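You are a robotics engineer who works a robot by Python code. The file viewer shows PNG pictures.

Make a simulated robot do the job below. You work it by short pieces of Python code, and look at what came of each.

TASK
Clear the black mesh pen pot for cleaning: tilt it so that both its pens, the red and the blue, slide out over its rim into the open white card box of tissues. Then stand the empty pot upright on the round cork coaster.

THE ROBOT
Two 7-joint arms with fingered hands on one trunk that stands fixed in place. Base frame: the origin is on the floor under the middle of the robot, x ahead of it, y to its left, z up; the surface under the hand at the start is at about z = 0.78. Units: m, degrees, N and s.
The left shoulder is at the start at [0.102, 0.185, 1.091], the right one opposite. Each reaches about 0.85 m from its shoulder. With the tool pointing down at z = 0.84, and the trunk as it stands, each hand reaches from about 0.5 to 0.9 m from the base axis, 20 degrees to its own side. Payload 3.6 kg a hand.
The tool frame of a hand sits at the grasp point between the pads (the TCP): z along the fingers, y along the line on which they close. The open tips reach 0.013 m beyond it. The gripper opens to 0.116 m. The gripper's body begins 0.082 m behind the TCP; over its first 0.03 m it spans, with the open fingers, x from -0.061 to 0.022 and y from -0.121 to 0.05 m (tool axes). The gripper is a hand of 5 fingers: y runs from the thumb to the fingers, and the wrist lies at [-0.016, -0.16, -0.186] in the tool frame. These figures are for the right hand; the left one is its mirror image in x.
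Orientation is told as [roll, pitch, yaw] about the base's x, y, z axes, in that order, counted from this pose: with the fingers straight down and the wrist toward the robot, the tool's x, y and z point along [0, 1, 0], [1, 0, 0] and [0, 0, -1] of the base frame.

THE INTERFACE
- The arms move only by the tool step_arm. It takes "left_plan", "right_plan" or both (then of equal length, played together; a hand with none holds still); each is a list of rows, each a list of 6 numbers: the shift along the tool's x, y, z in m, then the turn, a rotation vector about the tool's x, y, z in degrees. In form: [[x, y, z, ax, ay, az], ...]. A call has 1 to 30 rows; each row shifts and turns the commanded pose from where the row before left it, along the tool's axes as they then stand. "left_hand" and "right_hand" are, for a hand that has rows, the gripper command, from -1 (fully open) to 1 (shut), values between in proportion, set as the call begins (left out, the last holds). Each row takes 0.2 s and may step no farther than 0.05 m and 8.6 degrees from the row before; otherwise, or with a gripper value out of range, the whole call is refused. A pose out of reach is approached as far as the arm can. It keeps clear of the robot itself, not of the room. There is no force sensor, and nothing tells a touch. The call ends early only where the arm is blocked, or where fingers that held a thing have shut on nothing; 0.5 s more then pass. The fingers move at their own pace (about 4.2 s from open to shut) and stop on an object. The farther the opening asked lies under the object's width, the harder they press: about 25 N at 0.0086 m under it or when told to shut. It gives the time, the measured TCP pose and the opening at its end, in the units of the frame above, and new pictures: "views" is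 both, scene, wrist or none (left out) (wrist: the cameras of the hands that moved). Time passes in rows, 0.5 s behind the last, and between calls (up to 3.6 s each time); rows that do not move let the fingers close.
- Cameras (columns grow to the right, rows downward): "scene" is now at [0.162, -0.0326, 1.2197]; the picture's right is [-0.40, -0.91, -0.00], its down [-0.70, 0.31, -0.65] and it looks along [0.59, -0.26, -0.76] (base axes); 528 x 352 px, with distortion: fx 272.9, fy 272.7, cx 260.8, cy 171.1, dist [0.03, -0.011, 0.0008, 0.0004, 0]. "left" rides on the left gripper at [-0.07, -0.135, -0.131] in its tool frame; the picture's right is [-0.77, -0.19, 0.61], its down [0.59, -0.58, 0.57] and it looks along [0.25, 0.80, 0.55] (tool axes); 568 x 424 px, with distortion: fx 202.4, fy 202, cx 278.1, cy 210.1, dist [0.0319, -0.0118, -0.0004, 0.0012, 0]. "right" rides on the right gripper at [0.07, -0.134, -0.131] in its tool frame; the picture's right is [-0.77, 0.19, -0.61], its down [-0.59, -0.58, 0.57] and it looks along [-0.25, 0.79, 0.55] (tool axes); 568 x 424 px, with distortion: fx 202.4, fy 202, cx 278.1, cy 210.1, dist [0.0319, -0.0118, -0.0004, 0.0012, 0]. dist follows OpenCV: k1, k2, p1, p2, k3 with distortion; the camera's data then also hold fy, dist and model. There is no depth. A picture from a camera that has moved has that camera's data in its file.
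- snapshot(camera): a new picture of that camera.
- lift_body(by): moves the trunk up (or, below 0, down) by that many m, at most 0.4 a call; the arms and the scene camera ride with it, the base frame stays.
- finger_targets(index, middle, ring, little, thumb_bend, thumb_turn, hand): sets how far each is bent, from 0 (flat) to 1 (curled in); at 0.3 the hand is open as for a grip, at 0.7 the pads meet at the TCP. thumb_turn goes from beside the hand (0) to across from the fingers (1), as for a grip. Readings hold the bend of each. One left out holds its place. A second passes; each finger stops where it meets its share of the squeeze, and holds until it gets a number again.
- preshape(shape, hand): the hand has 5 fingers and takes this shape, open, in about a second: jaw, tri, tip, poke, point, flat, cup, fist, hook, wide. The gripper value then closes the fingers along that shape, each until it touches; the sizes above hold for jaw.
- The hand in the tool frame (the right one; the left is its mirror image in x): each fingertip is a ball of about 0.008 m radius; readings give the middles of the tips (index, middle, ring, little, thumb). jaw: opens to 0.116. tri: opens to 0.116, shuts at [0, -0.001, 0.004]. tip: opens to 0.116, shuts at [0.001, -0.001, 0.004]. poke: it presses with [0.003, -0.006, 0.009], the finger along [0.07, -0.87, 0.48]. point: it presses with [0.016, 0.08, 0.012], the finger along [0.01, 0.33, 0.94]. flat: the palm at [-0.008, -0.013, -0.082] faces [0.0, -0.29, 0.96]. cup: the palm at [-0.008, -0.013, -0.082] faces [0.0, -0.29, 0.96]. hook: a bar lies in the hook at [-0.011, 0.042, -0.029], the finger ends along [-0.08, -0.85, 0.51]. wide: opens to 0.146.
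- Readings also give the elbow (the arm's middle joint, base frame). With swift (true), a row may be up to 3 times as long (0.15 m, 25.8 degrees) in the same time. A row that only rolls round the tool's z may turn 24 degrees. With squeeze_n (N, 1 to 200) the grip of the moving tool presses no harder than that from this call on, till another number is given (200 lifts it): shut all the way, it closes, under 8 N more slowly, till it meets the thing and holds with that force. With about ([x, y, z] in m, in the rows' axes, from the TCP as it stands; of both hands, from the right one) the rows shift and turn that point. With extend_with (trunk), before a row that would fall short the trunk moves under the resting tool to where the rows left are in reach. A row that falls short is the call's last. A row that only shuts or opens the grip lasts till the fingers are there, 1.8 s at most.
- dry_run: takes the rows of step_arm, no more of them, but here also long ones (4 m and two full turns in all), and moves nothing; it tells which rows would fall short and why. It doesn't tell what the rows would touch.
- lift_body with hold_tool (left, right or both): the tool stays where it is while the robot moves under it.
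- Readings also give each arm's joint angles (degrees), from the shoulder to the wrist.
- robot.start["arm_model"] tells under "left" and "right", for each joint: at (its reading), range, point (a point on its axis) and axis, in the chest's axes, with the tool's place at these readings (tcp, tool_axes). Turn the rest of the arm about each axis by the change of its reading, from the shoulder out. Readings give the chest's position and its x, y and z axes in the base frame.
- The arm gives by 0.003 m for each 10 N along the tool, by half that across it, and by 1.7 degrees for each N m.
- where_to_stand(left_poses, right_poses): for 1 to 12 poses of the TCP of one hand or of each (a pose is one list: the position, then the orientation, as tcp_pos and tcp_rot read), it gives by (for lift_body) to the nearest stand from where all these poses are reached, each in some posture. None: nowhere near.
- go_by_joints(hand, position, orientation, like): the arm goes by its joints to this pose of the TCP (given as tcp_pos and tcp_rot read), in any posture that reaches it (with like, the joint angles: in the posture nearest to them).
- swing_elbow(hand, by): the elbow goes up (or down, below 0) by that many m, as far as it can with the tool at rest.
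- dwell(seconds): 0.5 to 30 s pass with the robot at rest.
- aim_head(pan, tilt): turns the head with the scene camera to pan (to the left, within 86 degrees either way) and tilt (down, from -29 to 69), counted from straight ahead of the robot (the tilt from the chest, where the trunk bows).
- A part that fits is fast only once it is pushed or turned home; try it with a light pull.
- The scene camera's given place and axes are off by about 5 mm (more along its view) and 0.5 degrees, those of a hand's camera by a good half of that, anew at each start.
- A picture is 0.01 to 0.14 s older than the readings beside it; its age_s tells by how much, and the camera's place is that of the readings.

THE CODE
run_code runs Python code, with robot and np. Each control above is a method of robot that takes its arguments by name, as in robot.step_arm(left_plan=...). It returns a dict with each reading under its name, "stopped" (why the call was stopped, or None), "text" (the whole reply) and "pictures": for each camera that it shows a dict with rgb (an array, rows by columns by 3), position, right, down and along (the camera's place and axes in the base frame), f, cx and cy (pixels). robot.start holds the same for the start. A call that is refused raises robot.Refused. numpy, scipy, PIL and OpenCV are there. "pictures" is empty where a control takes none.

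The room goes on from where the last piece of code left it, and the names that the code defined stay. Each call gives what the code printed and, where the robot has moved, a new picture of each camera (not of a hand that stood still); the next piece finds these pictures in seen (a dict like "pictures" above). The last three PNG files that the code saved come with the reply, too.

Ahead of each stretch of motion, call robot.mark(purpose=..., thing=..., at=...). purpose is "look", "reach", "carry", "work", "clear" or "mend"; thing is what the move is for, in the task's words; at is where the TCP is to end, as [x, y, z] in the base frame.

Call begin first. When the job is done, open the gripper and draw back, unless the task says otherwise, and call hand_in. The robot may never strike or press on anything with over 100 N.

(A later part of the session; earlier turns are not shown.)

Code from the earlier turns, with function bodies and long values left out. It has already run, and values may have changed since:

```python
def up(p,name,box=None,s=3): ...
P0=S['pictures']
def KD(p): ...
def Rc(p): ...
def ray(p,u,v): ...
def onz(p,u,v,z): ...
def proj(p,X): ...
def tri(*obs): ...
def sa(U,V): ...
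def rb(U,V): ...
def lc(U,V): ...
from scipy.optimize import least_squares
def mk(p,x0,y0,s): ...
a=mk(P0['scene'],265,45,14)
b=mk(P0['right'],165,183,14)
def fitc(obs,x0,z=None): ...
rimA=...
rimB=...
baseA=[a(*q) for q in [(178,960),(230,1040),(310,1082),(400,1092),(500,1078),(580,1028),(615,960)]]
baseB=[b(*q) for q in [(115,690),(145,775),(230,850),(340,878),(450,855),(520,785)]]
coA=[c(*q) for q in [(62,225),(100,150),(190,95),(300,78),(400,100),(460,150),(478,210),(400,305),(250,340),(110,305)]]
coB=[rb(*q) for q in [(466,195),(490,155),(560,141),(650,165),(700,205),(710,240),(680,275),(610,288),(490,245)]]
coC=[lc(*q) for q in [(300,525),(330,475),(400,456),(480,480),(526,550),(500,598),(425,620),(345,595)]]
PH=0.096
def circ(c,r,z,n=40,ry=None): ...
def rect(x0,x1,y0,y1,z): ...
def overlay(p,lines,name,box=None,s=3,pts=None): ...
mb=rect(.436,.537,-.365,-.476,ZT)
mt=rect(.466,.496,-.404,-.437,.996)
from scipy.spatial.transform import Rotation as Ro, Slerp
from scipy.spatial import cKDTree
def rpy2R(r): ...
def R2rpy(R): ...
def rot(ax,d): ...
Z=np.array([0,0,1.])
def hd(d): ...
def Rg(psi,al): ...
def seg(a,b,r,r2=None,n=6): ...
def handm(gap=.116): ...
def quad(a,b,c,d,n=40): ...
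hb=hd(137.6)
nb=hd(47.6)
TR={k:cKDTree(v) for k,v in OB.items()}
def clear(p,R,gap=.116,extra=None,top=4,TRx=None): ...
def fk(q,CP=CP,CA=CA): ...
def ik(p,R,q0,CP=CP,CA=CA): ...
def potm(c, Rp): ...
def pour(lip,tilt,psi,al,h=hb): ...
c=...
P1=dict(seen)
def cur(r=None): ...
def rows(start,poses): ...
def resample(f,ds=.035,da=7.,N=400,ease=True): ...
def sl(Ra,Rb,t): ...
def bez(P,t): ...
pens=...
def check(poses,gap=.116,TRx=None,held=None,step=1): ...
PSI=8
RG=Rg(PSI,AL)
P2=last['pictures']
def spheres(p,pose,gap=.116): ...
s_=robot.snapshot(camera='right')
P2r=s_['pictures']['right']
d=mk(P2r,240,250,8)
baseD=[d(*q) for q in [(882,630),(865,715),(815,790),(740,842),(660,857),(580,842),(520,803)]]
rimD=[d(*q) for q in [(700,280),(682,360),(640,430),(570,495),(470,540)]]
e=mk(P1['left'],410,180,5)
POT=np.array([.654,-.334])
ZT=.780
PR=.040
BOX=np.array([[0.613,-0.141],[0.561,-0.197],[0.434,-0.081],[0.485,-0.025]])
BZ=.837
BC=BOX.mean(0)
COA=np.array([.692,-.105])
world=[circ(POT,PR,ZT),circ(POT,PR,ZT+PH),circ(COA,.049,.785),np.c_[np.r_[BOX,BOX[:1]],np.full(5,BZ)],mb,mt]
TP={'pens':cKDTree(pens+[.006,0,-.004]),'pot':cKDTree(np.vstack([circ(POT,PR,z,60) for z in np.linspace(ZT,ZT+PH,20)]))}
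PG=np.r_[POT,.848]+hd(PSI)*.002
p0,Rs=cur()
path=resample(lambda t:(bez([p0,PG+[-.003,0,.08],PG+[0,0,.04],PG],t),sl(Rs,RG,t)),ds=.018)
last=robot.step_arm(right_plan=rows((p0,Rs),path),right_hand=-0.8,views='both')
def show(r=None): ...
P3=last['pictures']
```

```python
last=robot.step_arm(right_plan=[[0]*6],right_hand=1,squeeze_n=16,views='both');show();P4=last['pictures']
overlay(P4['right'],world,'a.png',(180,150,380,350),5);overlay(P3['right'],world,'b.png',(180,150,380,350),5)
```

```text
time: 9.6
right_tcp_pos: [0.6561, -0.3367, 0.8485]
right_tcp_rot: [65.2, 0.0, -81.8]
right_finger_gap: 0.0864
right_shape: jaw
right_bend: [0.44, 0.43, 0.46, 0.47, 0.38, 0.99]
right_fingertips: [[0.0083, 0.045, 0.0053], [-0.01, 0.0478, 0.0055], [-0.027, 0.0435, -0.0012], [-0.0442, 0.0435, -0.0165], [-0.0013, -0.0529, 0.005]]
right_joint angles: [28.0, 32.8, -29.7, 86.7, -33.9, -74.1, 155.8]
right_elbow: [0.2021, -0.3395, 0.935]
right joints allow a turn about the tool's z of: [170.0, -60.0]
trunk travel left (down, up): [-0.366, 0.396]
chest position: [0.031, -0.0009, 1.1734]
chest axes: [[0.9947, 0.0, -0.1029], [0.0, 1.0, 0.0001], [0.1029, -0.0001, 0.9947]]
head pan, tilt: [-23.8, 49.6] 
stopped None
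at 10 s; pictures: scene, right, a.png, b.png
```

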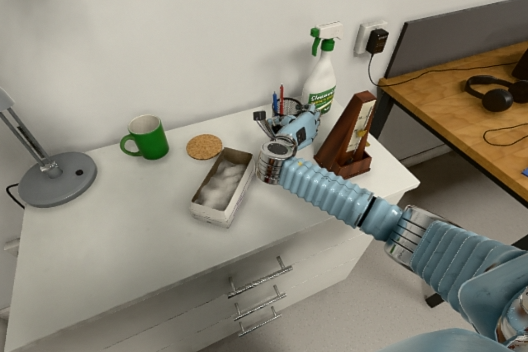

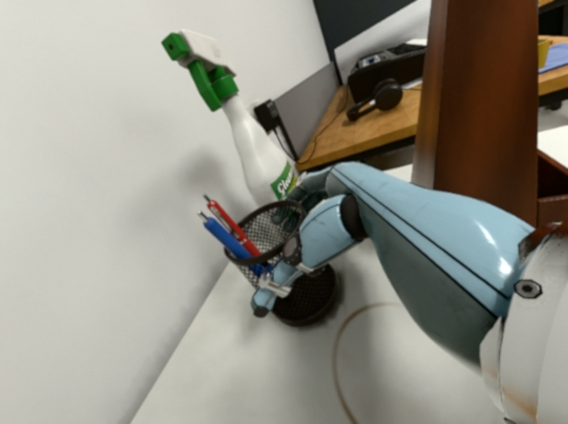

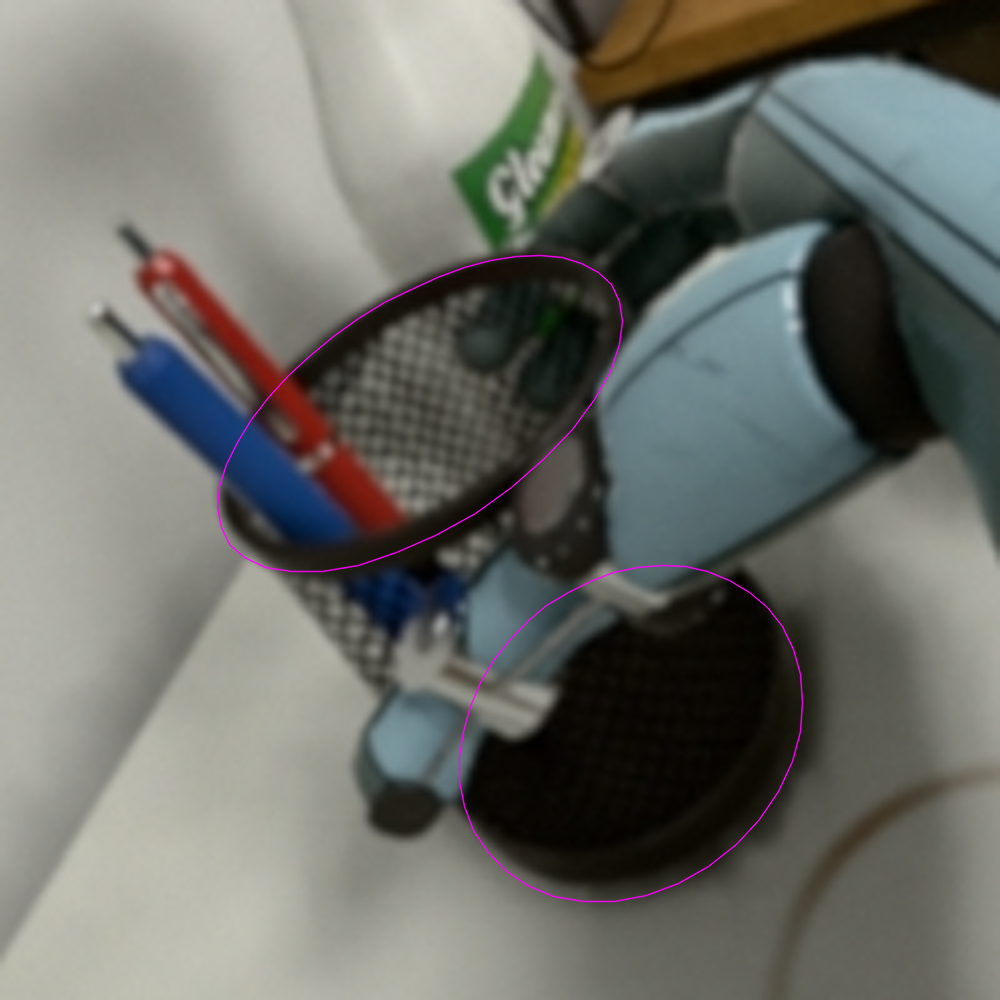

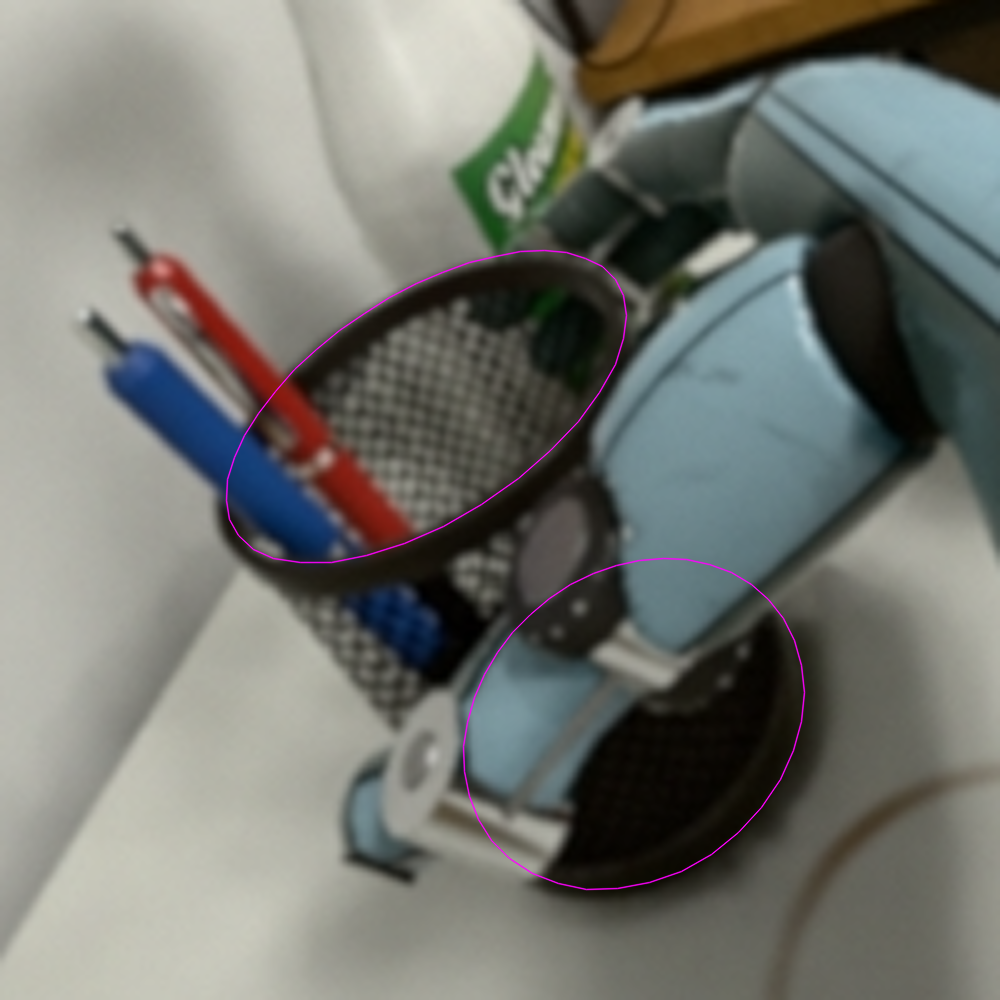

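```python
pg,Rgm=cur()
HELD=(Rgm.T@(np.r_[POT+[.001,0],ZT+PH]-pg),Rgm.T)   # rim centre and pot axes in tool frame
print(HELD)
def pourpose(s,z,tilt,lat=0.,psi=120,h=hb):
    ax=HELD[1][:,2];f=Z-ax*(Z@ax);f/=np.linalg.norm(f)   # tool z flattened in the pot's frame
    Ru=np.c_[hd(psi),np.cross(Z,hd(psi)),Z]@np.c_[f,np.cross(ax,f),ax].T
    T=rot(np.cross(Z,h),tilt);R=T@Ru
    lip=np.r_[BC,z]+s*hb+lat*nb
    return lip-T@h*PR-R@HELD[0],R
def ss(t,a=0,b=1): t=np.clip((t-a)/(b-a),0,1);return t*t*(3-2*t)
pe,Re=pourpose(0,.885,80)
path=resample(lambda t:(bez([pg,pg+[0.005,0,.13],[.63,-.24,1.0],pe+[.02,-.02,.05],pe],t),sl(Rgm,Re,ss(t,.12,1))),ds=.025,da=6)
print(len(path));check(path,.086,held=HELD)
more=[pourpose(*x) for x in [(0.005,.87,90),(.01,.86,100),(.01,.85,110),(.01,.85,120),(.01,.85,130),(0,.855,140),(-.03,.87,145),(-.06,.89,150)]]
check(more,.086,held=HELD)
plan=rows((pg,Rgm),path)
print(robot.dry_run(right_plan=plan)['text'])
print(robot.dry_run(right_plan=rows((pg,Rgm),path[1::2]+more))['text'])
```

```text
(array([ 0.0247, -0.0028, -0.0122]), array([[ 0.4152,  0.0598,  0.9078],
       [ 0.1426, -0.9898,  0.    ],
       [ 0.8985,  0.1295, -0.4195]]))
26
0 [ 0.656 -0.336  0.861] [ 28.  34. -29.  89. -33. -76. 154.] 0.0 [(0.012, 'pot', 'table'), (0.022, 'palm', 'metro'), (0.033, 'fing', 'bottle')]
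1 [ 0.656 -0.333  0.885] [ 29.  34. -28.  93. -31. -79. 151.] 0.0 [(0.029, 'palm', 'metro'), (0.037, 'pot', 'table'), (0.038, 'fing', 'bottle')]
2 [ 0.655 -0.327  0.909] [ 30.  35. -27.  97. -29. -82. 147.] 0.0 [(0.035, 'palm', 'metro'), (0.042, 'fing', 'metro'), (0.049, 'fing', 'bottle')]
3 [ 0.651 -0.315  0.93 ] [ 30.  36. -28. 101. -29. -83. 144.] 0.0 [(0.042, 'palm', 'metro'), (0.047, 'fing', 'metro'), (0.055, 'fing', 'bottle')]
4 [ 0.647 -0.303  0.945] [ 30.  39. -29. 105. -28. -83. 140.] 0.0 [(0.049, 'palm', 'metro'), (0.054, 'fing', 'metro'), (0.057, 'fing', 'bottle')]
5 [ 0.643 -0.293  0.954] [ 30.  41. -31. 108. -28. -81. 137.] 0.0 [(0.056, 'palm', 'metro'), (0.06, 'fing', 'metro'), (0.065, 'fing', 'bottle')]
6 [ 0.639 -0.284  0.96 ] [ 29.  44. -32. 110. -28. -79. 134.] 0.0 [(0.062, 'palm', 'metro'), (0.066, 'fing', 'metro'), (0.073, 'fing', 'bottle')]
7 [ 0.635 -0.275  0.964] [ 29.  47. -34. 113. -28. -77. 132.] 0.0 [(0.068, 'palm', 'metro'), (0.073, 'fing', 'metro'), (0.079, 'fing', 'bottle')]
8 [ 0.631 -0.266  0.967] [ 28.  50. -35. 115. -28. -74. 130.] 0.0 [(0.074, 'palm', 'metro'), (0.08, 'fing', 'metro'), (0.085, 'fing', 'bottle')]
9 [ 0.628 -0.258  0.97 ] [ 28.  52. -36. 116. -27. -71. 127.] 0.0 [(0.081, 'palm', 'metro'), (0.088, 'fing', 'metro'), (0.091, 'fing', 'bottle')]
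10 [ 0.624 -0.25   0.971] [ 28.  55. -38. 118. -27. -68. 125.] 0.0 [(0.087, 'palm', 'metro'), (0.091, 'pot', 'box'), (0.096, 'fing', 'metro')]
11 [ 0.62  -0.242  0.973] [ 28.  58. -39. 119. -26. -65. 123.] 0.0 [(0.089, 'pot', 'box'), (0.093, 'palm', 'metro'), (0.099, 'thumb', 'box')]
12 [ 0.616 -0.234  0.973] [ 28.  61. -40. 120. -26. -61. 121.] 0.0 [(0.088, 'pot', 'box'), (0.097, 'thumb', 'box'), (0.099, 'palm', 'metro')]
13 [ 0.612 -0.226  0.973] [ 29.  64. -41. 121. -25. -58. 119.] 0.0 [(0.086, 'pot', 'box'), (0.094, 'thumb', 'box'), (0.104, 'palm', 'metro')]
14 [ 0.608 -0.219  0.973] [ 29.  66. -43. 121. -25. -54. 116.] 0.0 [(0.085, 'pot', 'box'), (0.092, 'thumb', 'box'), (0.109, 'palm', 'metro')]
15 [ 0.604 -0.211  0.972] [ 30.  69. -44. 122. -24. -50. 114.] 0.0 [(0.083, 'pot', 'box'), (0.09, 'thumb', 'box'), (0.113, 'palm', 'metro')]
16 [ 0.599 -0.204  0.97 ] [ 32.  71. -46. 122. -23. -46. 111.] 0.0 [(0.081, 'pot', 'box'), (0.088, 'thumb', 'box'), (0.116, 'palm', 'metro')]
17 [ 0.595 -0.196  0.969] [ 34.  74. -48. 122. -22. -42. 108.] 0.0 [(0.078, 'pot', 'box'), (0.087, 'thumb', 'box'), (0.116, 'wrist', 'metro')]
18 [ 0.59  -0.188  0.966] [ 36.  76. -50. 122. -21. -39. 105.] 0.0 [(0.076, 'pot', 'box'), (0.085, 'thumb', 'box'), (0.116, 'wrist', 'metro')]
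19 [ 0.586 -0.181  0.963] [ 38.  77. -52. 122. -19. -35. 101.] 0.0 [(0.073, 'pot', 'box'), (0.083, 'thumb', 'box'), (0.116, 'arm', 'metro')]
20 [ 0.581 -0.173  0.96 ] [ 41.  79. -55. 122. -16. -32.  97.] 0.0 [(0.069, 'pot', 'box'), (0.081, 'thumb', 'box'), (0.115, 'arm', 'metro')]
21 [ 0.576 -0.165  0.956] [ 45.  80. -59. 122. -14. -29.  92.] 0.0 [(0.065, 'pot', 'box'), (0.079, 'thumb', 'box'), (0.115, 'arm', 'metro')]
22 [ 0.57  -0.157  0.95 ] [ 50.  81. -64. 122. -11. -26.  87.] 0.0 [(0.059, 'pot', 'box'), (0.076, 'thumb', 'box'), (0.113, 'pot', 'table')]
23 [ 0.564 -0.148  0.943] [ 55.  81. -69. 122.  -7. -23.  81.] 0.0 [(0.052, 'pot', 'box'), (0.071, 'thumb', 'box'), (0.106, 'fing', 'box')]
24 [ 0.555 -0.137  0.93 ] [ 59.  81. -74. 122.  -5. -22.  76.] 0.0 [(0.04, 'pot', 'box'), (0.06, 'thumb', 'box'), (0.091, 'fing', 'box')]
25 [ 0.55  -0.132  0.92 ] [ 59.  80. -75. 122.  -5. -23.  75.] 0.0 [(0.029, 'pot', 'box'), (0.051, 'thumb', 'box'), (0.08, 'fing', 'box')]
0 [ 0.542 -0.124  0.91 ] [ 60.  77. -81. 126. -18. -34.  76.] 0.0 [(0.03, 'pot', 'box'), (0.041, 'thumb', 'box'), (0.07, 'fing', 'box')]
1 [ 0.533 -0.116  0.904] [ 58.  74. -83. 129. -25. -44.  69.] 0.0 [(0.029, 'pot', 'box'), (0.036, 'thumb', 'box'), (0.063, 'fing', 'box')]
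2 [ 0.527 -0.11   0.897] [ 55.  70. -85. 130. -33. -52.  63.] 0.0 [(0.02, 'pot', 'box'), (0.03, 'thumb', 'box'), (0.055, 'fing', 'box')]
3 [ 0.521 -0.105  0.899] [ 54.  66. -87. 130. -39. -60.  55.] 0.0 [(0.02, 'pot', 'box'), (0.033, 'thumb', 'box'), (0.055, 'fing', 'box')]
4 [ 0.514 -0.099  0.898] [ 52.  62. -90. 129. -47. -66.  48.] 0.0 [(0.019, 'pot', 'box'), (0.035, 'thumb', 'box'), (0.053, 'fing', 'box')]
5 [ 0.516 -0.1    0.902] [ 51.  60. -92. 126. -54. -69.  42.] 0.0 [(0.022, 'pot', 'box'), (0.035, 'cam', 'table'), (0.041, 'thumb', 'box')]
6 [ 0.535 -0.118  0.916] [ 53.  62. -92. 124. -56. -67.  42.] 0.0 [(0.036, 'pot', 'box'), (0.038, 'cam', 'table'), (0.056, 'thumb', 'box')]
7 [ 0.554 -0.135  0.934] [ 54.  65. -91. 122. -58. -65.  42.] 0.0 [(0.047, 'cam', 'table'), (0.054, 'pot', 'box'), (0.074, 'palm', 'box')]
every row is in reach
right fingertips at the last pose, as now bent (base frame): [[0.578, -0.094, 0.927], [0.591, -0.106, 0.932], [0.597, -0.121, 0.941], [0.602, -0.134, 0.959], [0.516, -0.165, 0.9]]
every row is in reach
right fingertips at the last pose, as now bent (base frame): [[0.579, -0.095, 0.933], [0.58, -0.096, 0.951], [0.573, -0.099, 0.968], [0.559, -0.095, 0.986], [0.535, -0.182, 0.926]]
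at 10 s; pictures: scene
```

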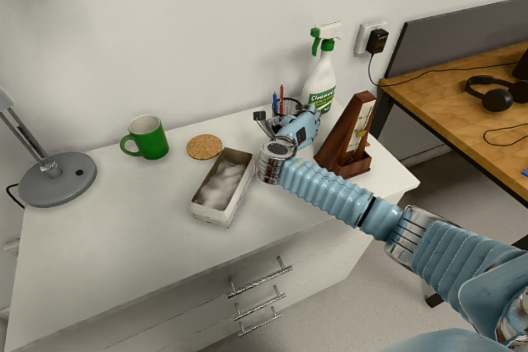

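```python
robot.mark(purpose='carry',thing='black mesh pen pot',at=[float(x) for x in pe])
last=robot.step_arm(right_plan=plan,views='both');show();P5=dict(last['pictures'])
def potlines():
    p,R=cur();c_=p+R@HELD[0];Rp=R@HELD[1]
    return [circ([0,0],PR,z)@Rp.T+c_ for z in (0,-PH)]
def look():
    P=dict(last['pictures']);P['left']=robot.snapshot(camera='left')['pictures']['left']
    L=world[2:4]+potlines()
    overlay(P['right'],L,'a.png',None,2);overlay(P['scene'],L,'b.png',(150,90,330,270),6);overlay(P['left'],L,'c.png',(410,230,568,424),5);return P
P5=look()
```

```text
time: 15.2
right_tcp_pos: [0.5515, -0.1305, 0.9193]
right_tcp_rot: [-13.8, -17.2, 43.9]
right_finger_gap: 0.0839
right_shape: jaw
right_bend: [0.44, 0.43, 0.46, 0.47, 0.39, 0.99]
right_fingertips: [[0.0083, 0.045, 0.0053], [-0.01, 0.0478, 0.0055], [-0.0283, 0.043, 0.0002], [-0.0442, 0.0435, -0.0165], [-0.0011, -0.0536, 0.0043]]
right_joint angles: [57.6, 79.0, -74.0, 121.7, -3.6, -22.8, 73.3]
right_elbow: [0.2187, -0.4642, 1.161]
right joints allow a turn about the tool's z of: [80.0, -300.0]
trunk travel left (down, up): [-0.366, 0.396]
chest position: [0.0311, -0.0004, 1.1734]
chest axes: [[0.9946, 0.0001, -0.1036], [-0.0001, 1.0, 0.0002], [0.1036, -0.0002, 0.9946]]
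head pan, tilt: [-23.8, 49.6] 
stopped None
at 15 s; pictures: scene, right, a.png, b.png, c.png
```

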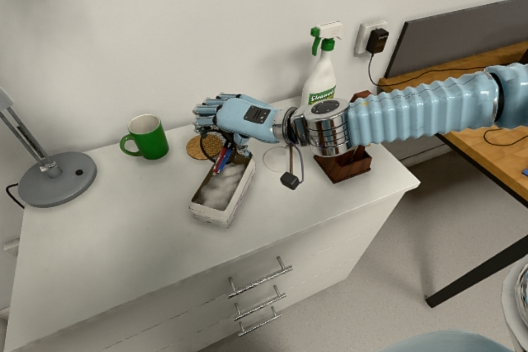

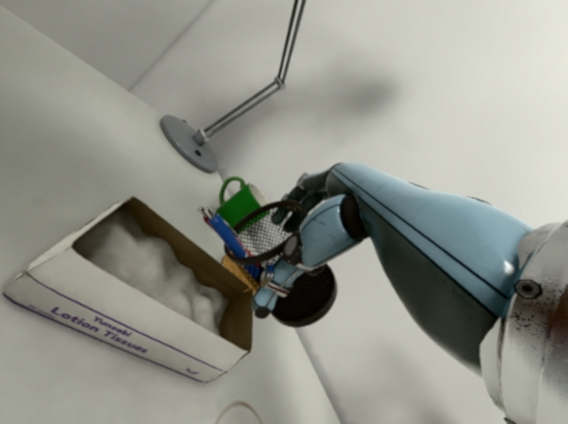

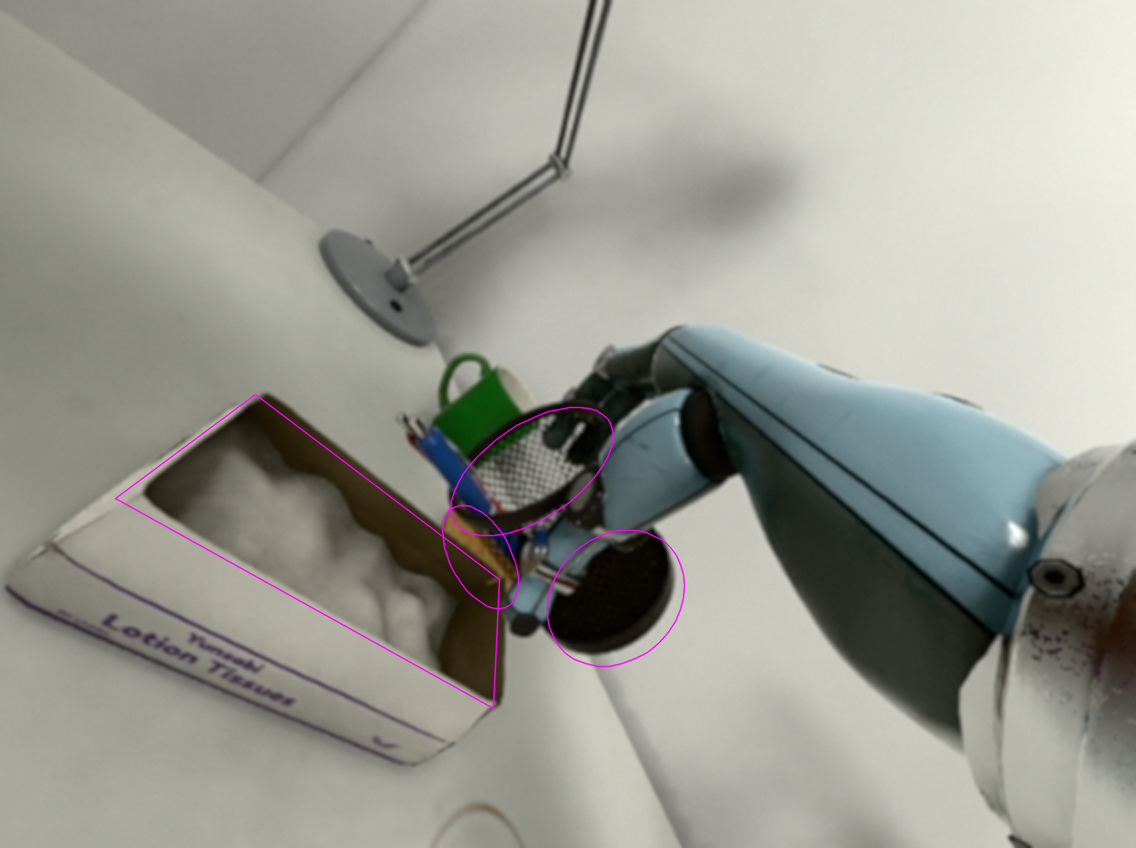

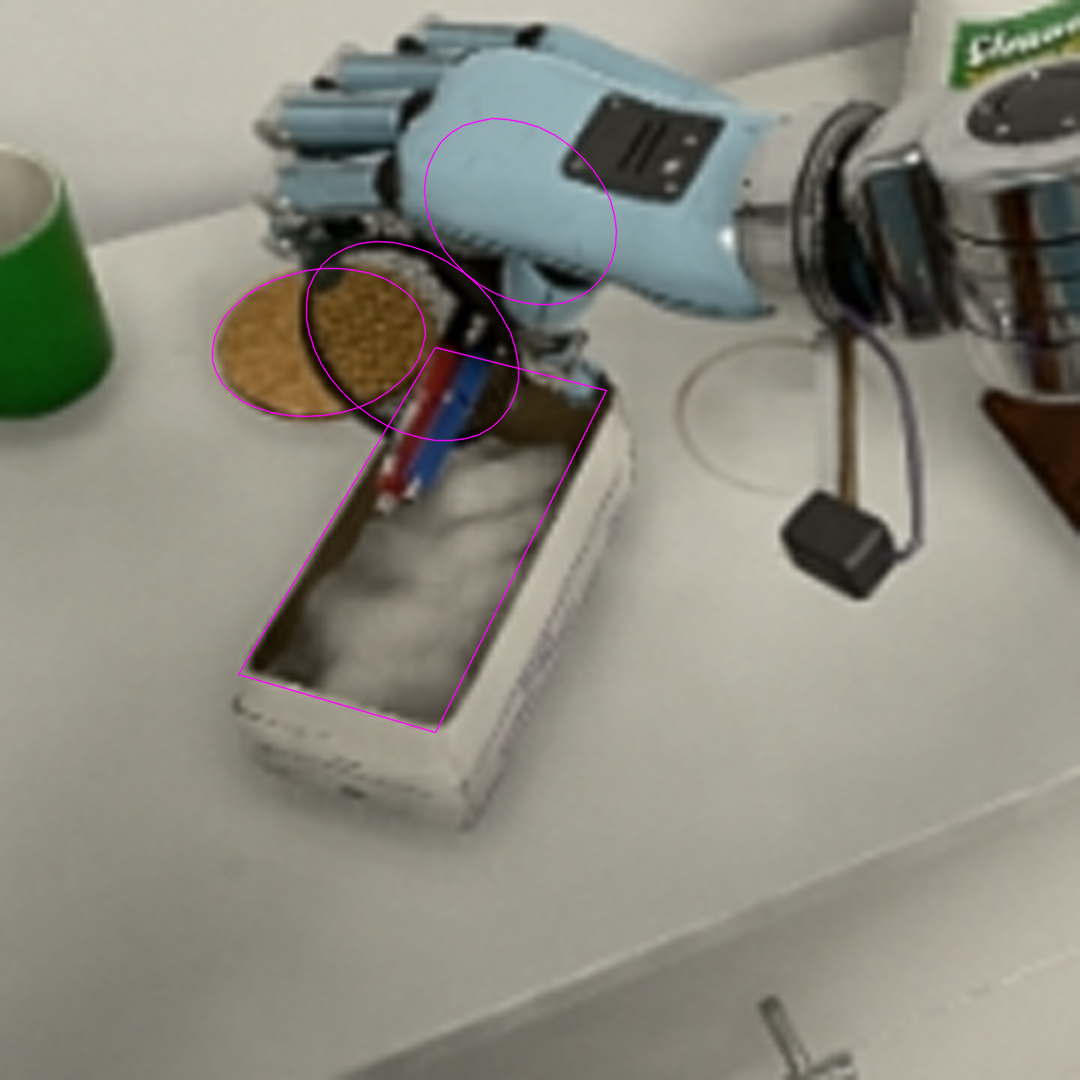

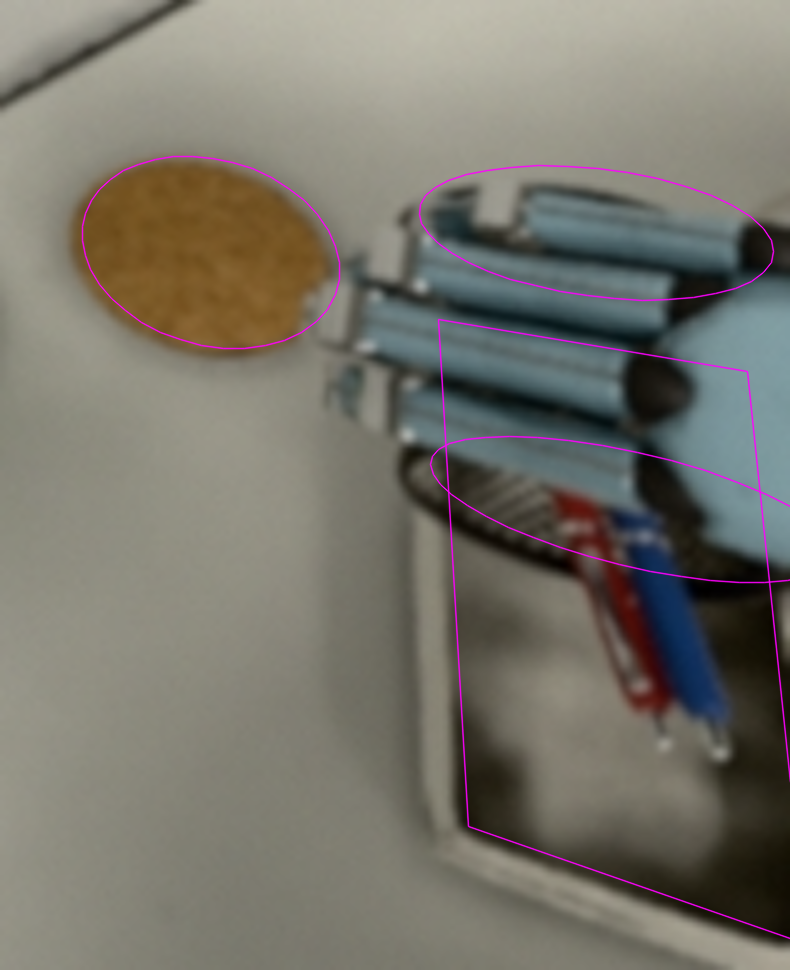

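```python
up(P5['right'],'a.png',(190,185,350,340),7);up(P5['scene'],'b.png',(185,120,260,220),11);up(P5['right'],'c.png',(0,180,270,400),5)
```

```text
at 15 s; pictures: a.png, b.png, c.png
```

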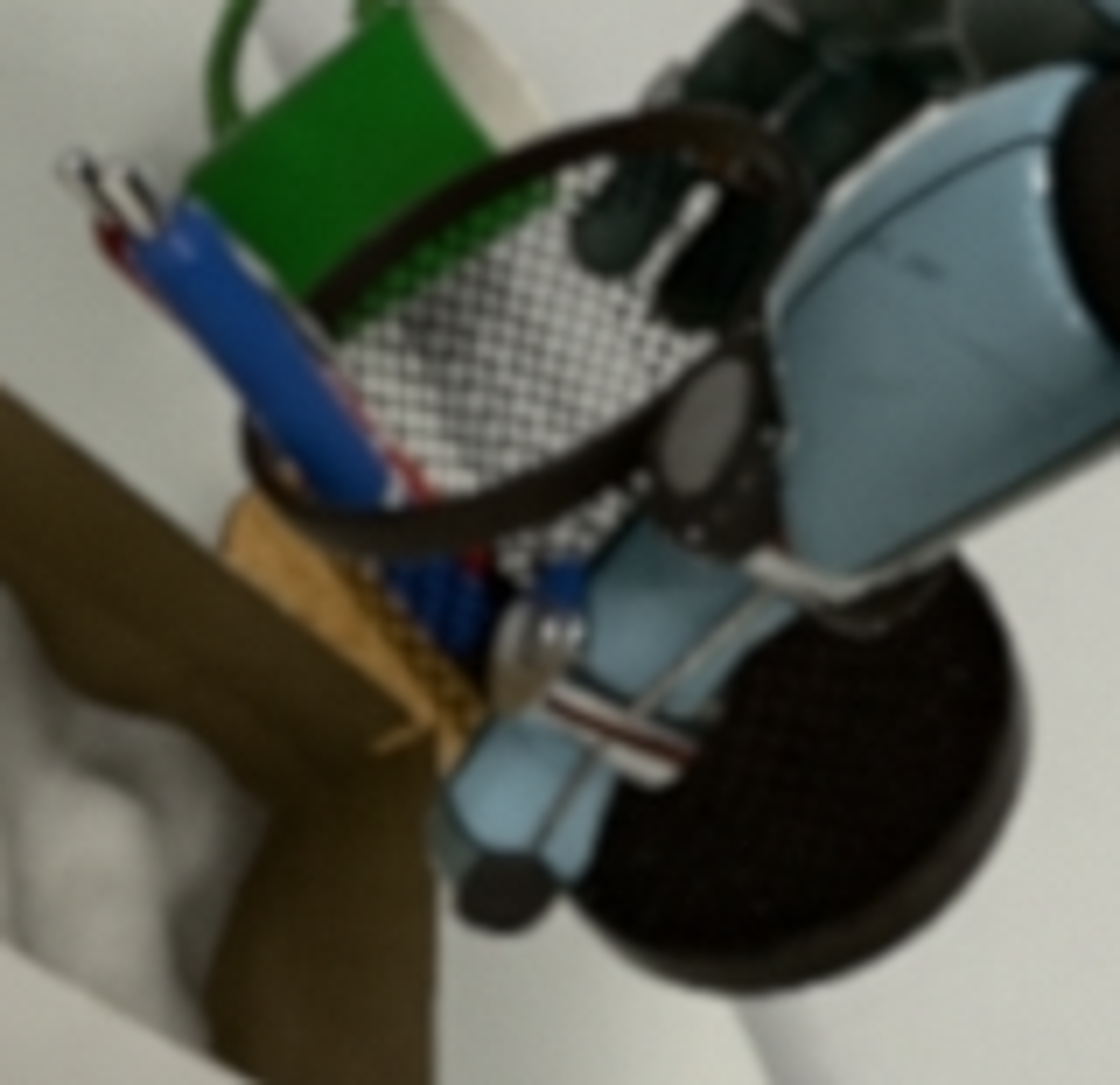

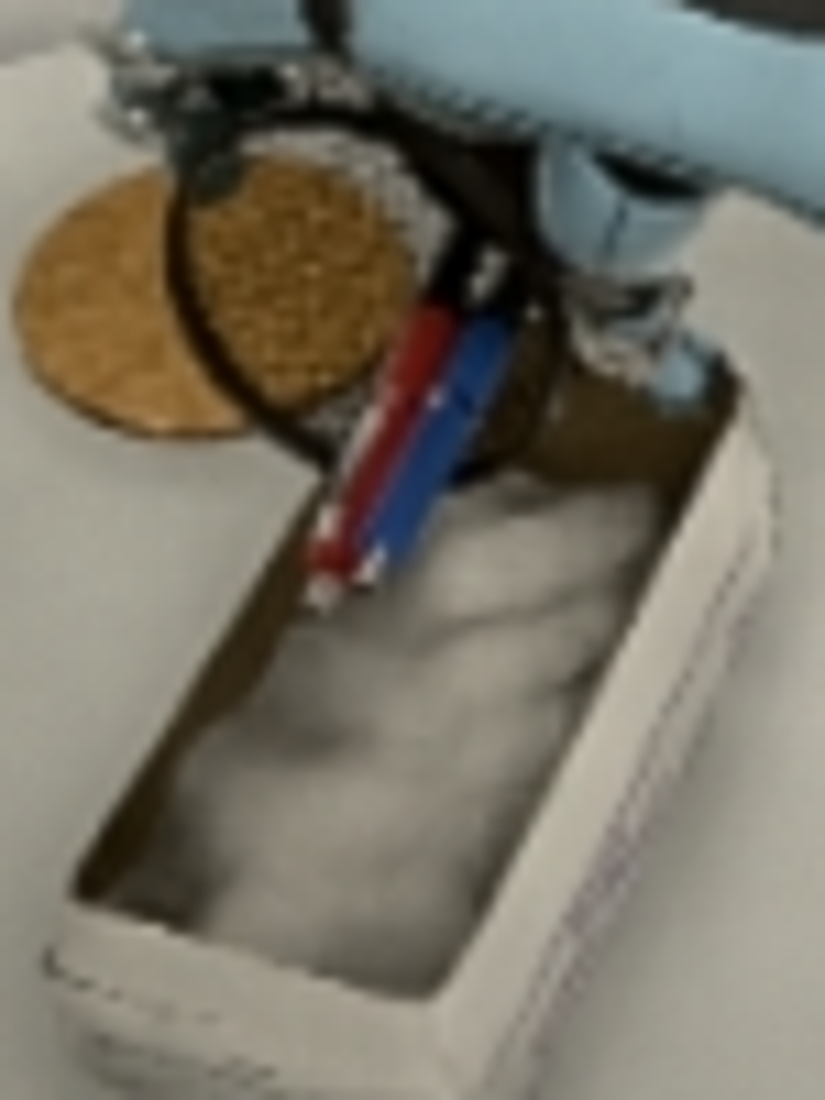

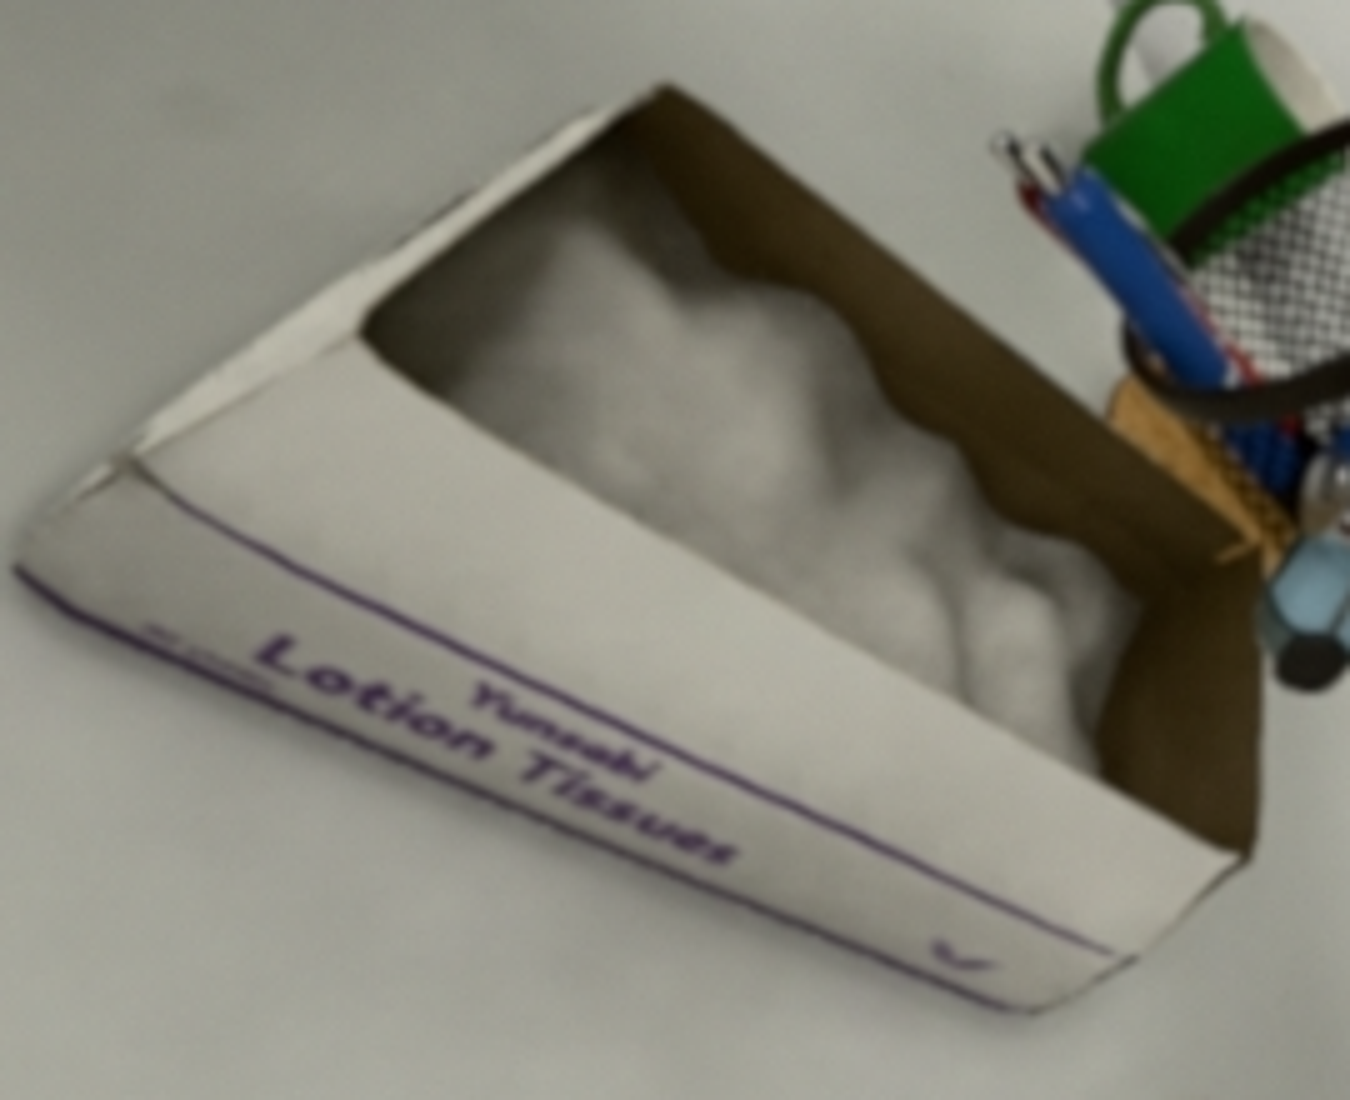

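```python
ra=mk(P5['right'],190,185,7);sb=mk(P5['scene'],185,120,11);rc=mk(P5['right'],0,180,5);l5=mk(P5['left'],410,230,5);r3=mk(P3['right'],180,150,5)
TRK={'FL':[c(497,192),rb(547,268),e(428,577),lc(617,585),rc(1262,540)],
'FR':[c(833,268),rb(567,407),e(736,626),rc(1250,855),sb(740,378)],
'NR':[c(503,912),rc(358,330),sb(432,1000)],
'NL':[c(107,797),e(455,1078),lc(638,1046),rc(666,83),sb(72,893)],
'red0':[a(366,100),b(738,155),d(122,103),r3(120,230),e(735,52)],
'blue0':[a(252,188),b(538,105),d(138,275),r3(85,313),e(705,135)],
'ring0':[a(354,455),b(572,372),r3(318,462)],
'red5':[ra(68,158),sb(320,600),l5(664,745)],
'blue5':[ra(113,175),sb(368,575),l5(721,753)],
'coaster':[sa(210,632),rb(587,214),lc(413,538),e(197,503)],
'm1':[sa(968,835),rb(712,931)],'m2':[sa(1118,268),rb(1113,620),(P2r,833/2,250/2)],
'trig':[sa(850,88),rb(1303,362),(P3['right'],213,110),(P2r,256,189)]}
LEFT=[P0['left'],P1['left'],P5['left']]
def kind(p): return 0 if p['f']>250 else (2 if p['position'][2]>1.3 and p['position'][1]>-.05 else 1)
def corr(p,X=None):
    x=(CAL if X is None else X)[kind(p)];R=Rc(p);u,_,vt=np.linalg.svd(R);R=u@vt
    q=dict(p);q['position']=p['position']+R.T@x[:3];R2=Ro.from_rotvec(x[3:]).as_matrix()@R
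    q['right'],q['down'],q['along']=R2;return q
names=list(TRK);X0=np.array([tri(*TRK[n])[0] for n in names])
sig=np.array([[.004,.004,.007]+[.007]*3,[.002,.002,.004]+[.004]*3,[.002,.002,.004]+[.004]*3])
def f(x):
    C=x[:18].reshape(3,6);X=x[18:].reshape(-1,3);r=list((C/sig).ravel())
    for n,Xi in zip(names,X):
        for p,u,v in TRK[n]: r+=list((proj(corr(p,C),Xi)[0]-[u,v])/.7)
    return r
res=least_squares(f,np.r_[np.zeros(18),X0.ravel()],loss='soft_l1',x_scale=.003)
CAL=res.x[:18].reshape(3,6);PT=dict(zip(names,res.x[18:].reshape(-1,3)));print(CAL,np.std(res.fun));print(PT)
BX=np.array([PT[k] for k in ('FL','FR','NR','NL')]);print(BX.mean(0),np.linalg.norm(BX-np.roll(BX,1,0),axis=1));v=BX[2]+BX[3]-BX[0]-BX[1];print(np.degrees(np.arctan2(v[1],v[0])))
def C_(o): return (corr(o[0]),o[1],o[2])
print('rim',fitc([C_(o) for o in rimA+rimB+rimD],[.65,-.334,.88,.04]),'base',fitc([C_(o) for o in baseA+baseB+baseD],[.65,-.334,.78,.04]),'coaster',fitc([C_(o) for o in coA+coB+coC],[.69,-.1,.78,.05]))
print('tissue',tri(C_(sb(480,560)),C_(rc(1010,620))),tri(C_(sb(245,925)),C_(rc(590,240))),tri(C_(sb(350,810)),C_(rc(760,420))))
```

```text
Traceback (most recent call last):
  File "code19", line 2, in <module>
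    TRK={'FL':[c(497,192),rb(547,268),e(428,577),lc(617,585),rc(1262,540)],
               ~^^^^^^^^^
TypeError: 'numpy.ndarray' object is not callable
at 15 s; pictures: none, as the robot has not moved
```

```python
a=mk(P0['scene'],265,45,14);b=mk(P0['right'],165,183,14);c=mk(P0['scene'],175,105,10);d=mk(P2r,240,250,8);e=mk(P1['left'],410,180,5)
TRK={'FL':[c(497,192),rb(547,268),e(428,577),lc(617,585),rc(1262,540)],
'FR':[c(833,268),rb(567,407),e(736,626),rc(1250,855),sb(740,378)],
'NR':[c(503,912),rc(358,330),sb(432,1000)],
'NL':[c(107,797),e(455,1078),lc(638,1046),rc(666,83),sb(72,893)],
'red0':[a(366,100),b(738,155),d(122,103),r3(120,230),e(735,52)],
'blue0':[a(252,188),b(538,105),d(138,275),r3(85,313),e(705,135)],
'ring0':[a(354,455),b(572,372),r3(318,462)],
'red5':[ra(68,158),sb(320,600),l5(664,745)],
'blue5':[ra(113,175),sb(368,575),l5(721,753)],
'coaster':[sa(210,632),rb(587,214),lc(413,538),e(197,503)],
'm1':[sa(968,835),rb(712,931)],'m2':[sa(1118,268),rb(1113,620),(P2r,833/2,250/2)],
'trig':[sa(850,88),rb(1303,362),(P3['right'],213,110),(P2r,256,189)]}
def kind(p): return 0 if p['f']>250 else (2 if p['position'][2]>1.3 and p['position'][1]>-.05 else 1)
def corr(p,X=None):
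    x=(CAL if X is None else X)[kind(p)];R=Rc(p);u,_,vt=np.linalg.svd(R);R=u@vt
    q=dict(p);q['position']=p['position']+R.T@x[:3];R2=Ro.from_rotvec(x[3:]).as_matrix()@R
    q['right'],q['down'],q['along']=R2;return q
names=list(TRK);X0=np.array([tri(*TRK[n])[0] for n in names])
sig=np.array([[.004,.004,.007]+[.007]*3,[.002,.002,.004]+[.004]*3,[.002,.002,.004]+[.004]*3])
def f(x):
    C=x[:18].reshape(3,6);X=x[18:].reshape(-1,3);r=list((C/sig).ravel())
    for n,Xi in zip(names,X):
        for p,u,v in TRK[n]: r+=list((proj(corr(p,C),Xi)[0]-[u,v])/.7)
    return r
res=least_squares(f,np.r_[np.zeros(18),X0.ravel()],loss='soft_l1',x_scale=.003)
CAL=res.x[:18].reshape(3,6);PT=dict(zip(names,res.x[18:].reshape(-1,3)));print(CAL,np.std(res.fun));print(PT)
BX=np.array([PT[k] for k in ('FL','FR','NR','NL')]);print(BX.mean(0),np.linalg.norm(BX-np.roll(BX,1,0),axis=1));v=BX[2]+BX[3]-BX[0]-BX[1];print(np.degrees(np.arctan2(v[1],v[0])))
def C_(o): return (corr(o[0]),o[1],o[2])
print('rim',fitc([C_(o) for o in rimA+rimB+rimD],[.65,-.334,.88,.04]),'base',fitc([C_(o) for o in baseA+baseB+baseD],[.65,-.334,.78,.04]),'coaster',fitc([C_(o) for o in coA+coB+coC],[.69,-.1,.78,.05]))
print('tissue',tri(C_(sb(480,560)),C_(rc(1010,620))),tri(C_(sb(245,925)),C_(rc(590,240))),tri(C_(sb(350,810)),C_(rc(760,420))))
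```

```text
[[-0.0053 -0.0044 -0.0006  0.004  -0.0008  0.004 ]
 [ 0.0004 -0.0011 -0.0028 -0.0009 -0.0024 -0.0061]
 [ 0.0013 -0.0021  0.0006 -0.001  -0.0021  0.0023]] 0.9678797159417608
{'FL': array([ 0.6112, -0.1405,  0.8427]), 'FR': array([ 0.56  , -0.1957,  0.8427]), 'NR': array([ 0.4361, -0.0809,  0.8434]), 'NL': array([ 0.486 , -0.0252,  0.8421]), 'red0': array([ 0.6925, -0.3346,  0.9234]), 'blue0': array([ 0.6727, -0.303 ,  0.924 ]), 'ring0': array([ 0.6848, -0.3322,  0.8644]), 'red5': array([ 0.4842, -0.0829,  0.9045]), 'blue5': array([ 0.4786, -0.092 ,  0.9124]), 'coaster': array([ 0.6874, -0.1045,  0.7916]), 'm1': array([ 0.4381, -0.3634,  0.7851]), 'm2': array([ 0.4999, -0.401 ,  1.0016]), 'trig': array([ 0.7009, -0.4277,  0.9802])}
[ 0.5233 -0.1106  0.8427] [0.1702 0.0753 0.1688 0.0748]
137.28286605576233
rim (array([ 0.653 , -0.3327,  0.8773,  0.0392]), np.float64(0.0023307837395938266)) base (array([ 0.6531, -0.3319,  0.7848,  0.04  ]), np.float64(0.0015634395118385089)) coaster (array([ 0.6918, -0.1046,  0.7901,  0.049 ]), np.float64(0.0021129091619668944))
tissue (array([ 0.5638, -0.1317,  0.805 ]), [0.0012, 0.0012]) (array([ 0.4742, -0.0544,  0.8303]), [0.0003, 0.0003]) (array([ 0.5045, -0.0834,  0.8164]), [0.0019, 0.0019])
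at 15 s; pictures: none, as the robot has not moved
```

```python
BOX=BX[:,:2];BZ=.842;BC=BOX.mean(0);ZT=.784;COA=np.array([.691,-.1046]);hb=hd(137.3);nb=hd(47.3)
world[2]=circ(COA,.049,.790);world[3]=np.c_[np.r_[BOX,BOX[:1]],np.full(5,BZ)]
B3=np.c_[BOX,np.full(4,BZ)];Bl=np.array([q+.006*(np.sign((q[:2]-BC)@hb[:2])*hb+np.sign((q[:2]-BC)@nb[:2])*nb) for q in B3]);Bl[:,2]=.81;Bb=Bl.copy();Bb[:,2]=ZT
TR['box']=cKDTree(np.vstack([quad(B3[i],B3[(i+1)%4],Bl[(i+1)%4],Bl[i]) for i in range(4)]+[quad(Bb[i],Bb[(i+1)%4],Bl[(i+1)%4],Bl[i]) for i in range(4)]))
def fitpot(rim,base,c0,a0,H=.0925,rr=.039,rbs=.0403):
    u=np.cross(a0,[1,0,0.]);u/=np.linalg.norm(u);w=np.cross(a0,u)
    RY=[(ray(*C_(o)),0,rr) for o in rim]+[(ray(*C_(o)),H,rbs) for o in base]
    def A(x): v=a0+x[3]*u+x[4]*w;return v/np.linalg.norm(v)
    def f(x):
        ax=A(x);out=[]
        for (o,dd),h,r_ in RY:
            cc=x[:3]-ax*h;X=o+dd*((cc-o)@ax)/(dd@ax);out.append(np.linalg.norm(X-cc)-r_)
        return out
    r=least_squares(f,np.r_[c0,0,0]);return r.x[:3],A(r.x),np.abs(r.fun).max()
rim5=[ra(*q) for q in [(252,450),(285,510),(380,535),(480,518),(600,462),(790,200),(745,145),(670,128),(560,152),(440,207),(340,292)]]
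rim5s=[sb(*q) for q in [(175,250),(195,335),(250,415),(310,460),(490,468),(555,330),(400,135),(320,117)]]
base5=[ra(*q) for q in [(600,940),(670,985),(750,998),(850,968),(950,890),(1015,795),(1031,730)]]
p,R=cur();c5,a5,er=fitpot(rim5+rim5s,base5,p+R@HELD[0],R@HELD[1][:,2]);print(c5,a5,er,fitpot(rim5,base5,c5,a5))
print('in tool',R.T@(c5-p),R.T@a5,'before',HELD[0],HELD[1][:,2],np.degrees(np.arccos(a5@R@HELD[1][:,2])))
rim3=[r3(*q) for q in [(228,520),(255,562),(330,577),(420,550),(490,505),(615,330),(590,280),(530,268),(440,292),(370,335),(310,385)]]
base3=[r3(*q) for q in [(550,888),(610,900),(700,872),(770,815),(812,735),(815,680)]]
print('standing',fitpot(rim3,base3,np.r_[POT,.877],Z))
def sl_(X): return np.array([(X[:2]-BC)@hb[:2],(X[:2]-BC)@nb[:2],X[2]])
print('pens',sl_(PT['red5']),sl_(PT['blue5']),'rim',sl_(c5),'heading',np.degrees(np.arctan2(a5[1],a5[0])),'tilt',np.degrees(np.arccos(a5[2])))
print(sl_(tri(C_(sb(405,395)),C_(l5(578,527)))[0]),sl_(tri(C_(sb(452,402)),C_(l5(642,537)),C_(ra(372,510)))[0]))
```

```text
[ 0.5332 -0.1096  0.924 ] [-0.7077  0.6726  0.2164] 0.002846119437654171 (array([ 0.5326, -0.1101,  0.9246]), array([-0.709 ,  0.6727,  0.2116]), np.float64(0.0008690069038396545))
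in tool [ 0.026   0.0026 -0.0107] [ 0.8948  0.0224 -0.4459] before [ 0.0247 -0.0028 -0.0122] [ 0.9078  0.     -0.4195] 2.120638201731738
standing (array([ 0.6531, -0.3314,  0.875 ]), array([ 0.047 , -0.0034,  0.9989]), np.float64(0.0014771462245675646))
pens [ 0.0475 -0.0062  0.9045] [ 0.0455 -0.0166  0.9124] rim [-0.0065  0.0074  0.924 ] heading 136.45860102731172 tilt 77.50169734314217
[-0.0106  0.006   0.8956] [-0.0117 -0.0059  0.8962]
at 15 s; pictures: none, as the robot has not moved
```

```python
p,R=cur();ax=R.T@a5;u=np.cross([0,1,0.],ax);u/=np.linalg.norm(u)
HELD=(R.T@(c5-p),np.c_[u,np.cross(ax,u),ax])
def keypath(keys,ds=.012,da=3.):
    # keys: (s,z,tilt,lat); blends away the offset of the present pose
    K=np.array(keys,float);tt=np.linspace(0,1,len(K));from scipy.interpolate import PchipInterpolator as PI
    I=PI(tt,K);p,R=cur();pa,Ra=pourpose(*K[0]);dp=p-pa;dr=Ro.from_matrix(R@Ra.T).as_rotvec();print('offset',dp,np.degrees(dr))
    def f(t):
        q,Q=pourpose(*I(t));w=1-ss(t,0,.5);return q+dp*w,Ro.from_rotvec(dr*w).as_matrix()@Q
    return resample(f,ds,da)
path=keypath([(.002,.885,77.5,.007),(-.010,.859,98,.006),(-.012,.853,109,.006),(-.002,.853,117,.006),(.009,.853,123,.006)])
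check(path,.086,held=HELD,step=2);plan=rows(cur(),path);dr=robot.dry_run(right_plan=plan)['text'];print(len(plan),dr)
if dr.startswith('every'):
    robot.mark(purpose='work',thing='black mesh pen pot',at=[float(x) for x in path[-1][0]])
    last=robot.step_arm(right_plan=plan,views='both');show();P6=look()
```

```text
offset [-0.0003 -0.     -0.    ] [ 0.2676 -0.2516 -1.2228]
0 [ 0.552 -0.131  0.918] [ 58.  79. -74. 122.  -5. -24.  73.] 0.0 [(0.024, 'pot', 'box'), (0.048, 'thumb', 'box'), (0.077, 'fing', 'box')]
2 [ 0.551 -0.131  0.913] [ 56.  78. -74. 124. -10. -28.  71.] 0.0 [(0.025, 'pot', 'box'), (0.044, 'thumb', 'box'), (0.072, 'fing', 'box')]
4 [ 0.551 -0.131  0.909] [ 54.  76. -74. 125. -15. -33.  68.] 0.0 [(0.026, 'pot', 'box'), (0.039, 'thumb', 'box'), (0.067, 'fing', 'box')]
6 [ 0.55  -0.13   0.905] [ 53.  75. -74. 125. -19. -37.  66.] 0.0 [(0.027, 'pot', 'box'), (0.036, 'thumb', 'box'), (0.062, 'fing', 'box')]
8 [ 0.548 -0.128  0.903] [ 51.  73. -75. 126. -24. -41.  62.] 0.0 [(0.023, 'pot', 'box'), (0.035, 'thumb', 'box'), (0.059, 'fing', 'box')]
10 [ 0.545 -0.126  0.901] [ 50.  71. -76. 127. -28. -44.  59.] 0.0 [(0.021, 'pot', 'box'), (0.034, 'thumb', 'box'), (0.057, 'fing', 'box')]
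12 [ 0.539 -0.12   0.902] [ 49.  69. -77. 128. -32. -49.  55.] 0.0 [(0.021, 'pot', 'box'), (0.036, 'thumb', 'box'), (0.057, 'fing', 'box')]
14 [ 0.529 -0.111  0.903] [ 48.  67. -79. 130. -37. -55.  50.] 0.0 [(0.02, 'pot', 'box'), (0.038, 'thumb', 'box'), (0.057, 'fing', 'box')]
16 [ 0.52  -0.103  0.903] [ 47.  64. -80. 130. -40. -59.  46.] 0.0 [(0.02, 'pot', 'box'), (0.039, 'thumb', 'box'), (0.056, 'fing', 'box')]
17 every row is in reach
right fingertips at the last pose, as now bent (base frame): [[0.543, -0.064, 0.905], [0.55, -0.07, 0.921], [0.549, -0.079, 0.938], [0.541, -0.079, 0.96], [0.495, -0.149, 0.89]]
time: 19.0
right_tcp_pos: [0.5178, -0.1032, 0.9032]
right_tcp_rot: [-61.3, -13.7, 58.5]
right_finger_gap: 0.0839
right_shape: jaw
right_bend: [0.44, 0.43, 0.46, 0.47, 0.39, 0.99]
right_fingertips: [[0.0083, 0.045, 0.0053], [-0.01, 0.0478, 0.0055], [-0.0283, 0.043, 0.0002], [-0.0442, 0.0435, -0.0165], [-0.0003, -0.053, 0.0039]]
right_joint angles: [47.2, 64.5, -81.5, 129.7, -41.7, -58.5, 47.1]
right_elbow: [0.2293, -0.4363, 1.073]
right joints allow a turn about the tool's z of: [140.0, -190.0]
trunk travel left (down, up): [-0.366, 0.396]
chest position: [0.0303, -0.0002, 1.1744]
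chest axes: [[0.9947, 0.0, -0.1029], [0.0, 1.0, 0.0001], [0.1029, -0.0001, 0.9947]]
head pan, tilt: [-23.8, 49.6] 
stopped None
at 19 s; pictures: scene, right, a.png, b.png, c.png
```

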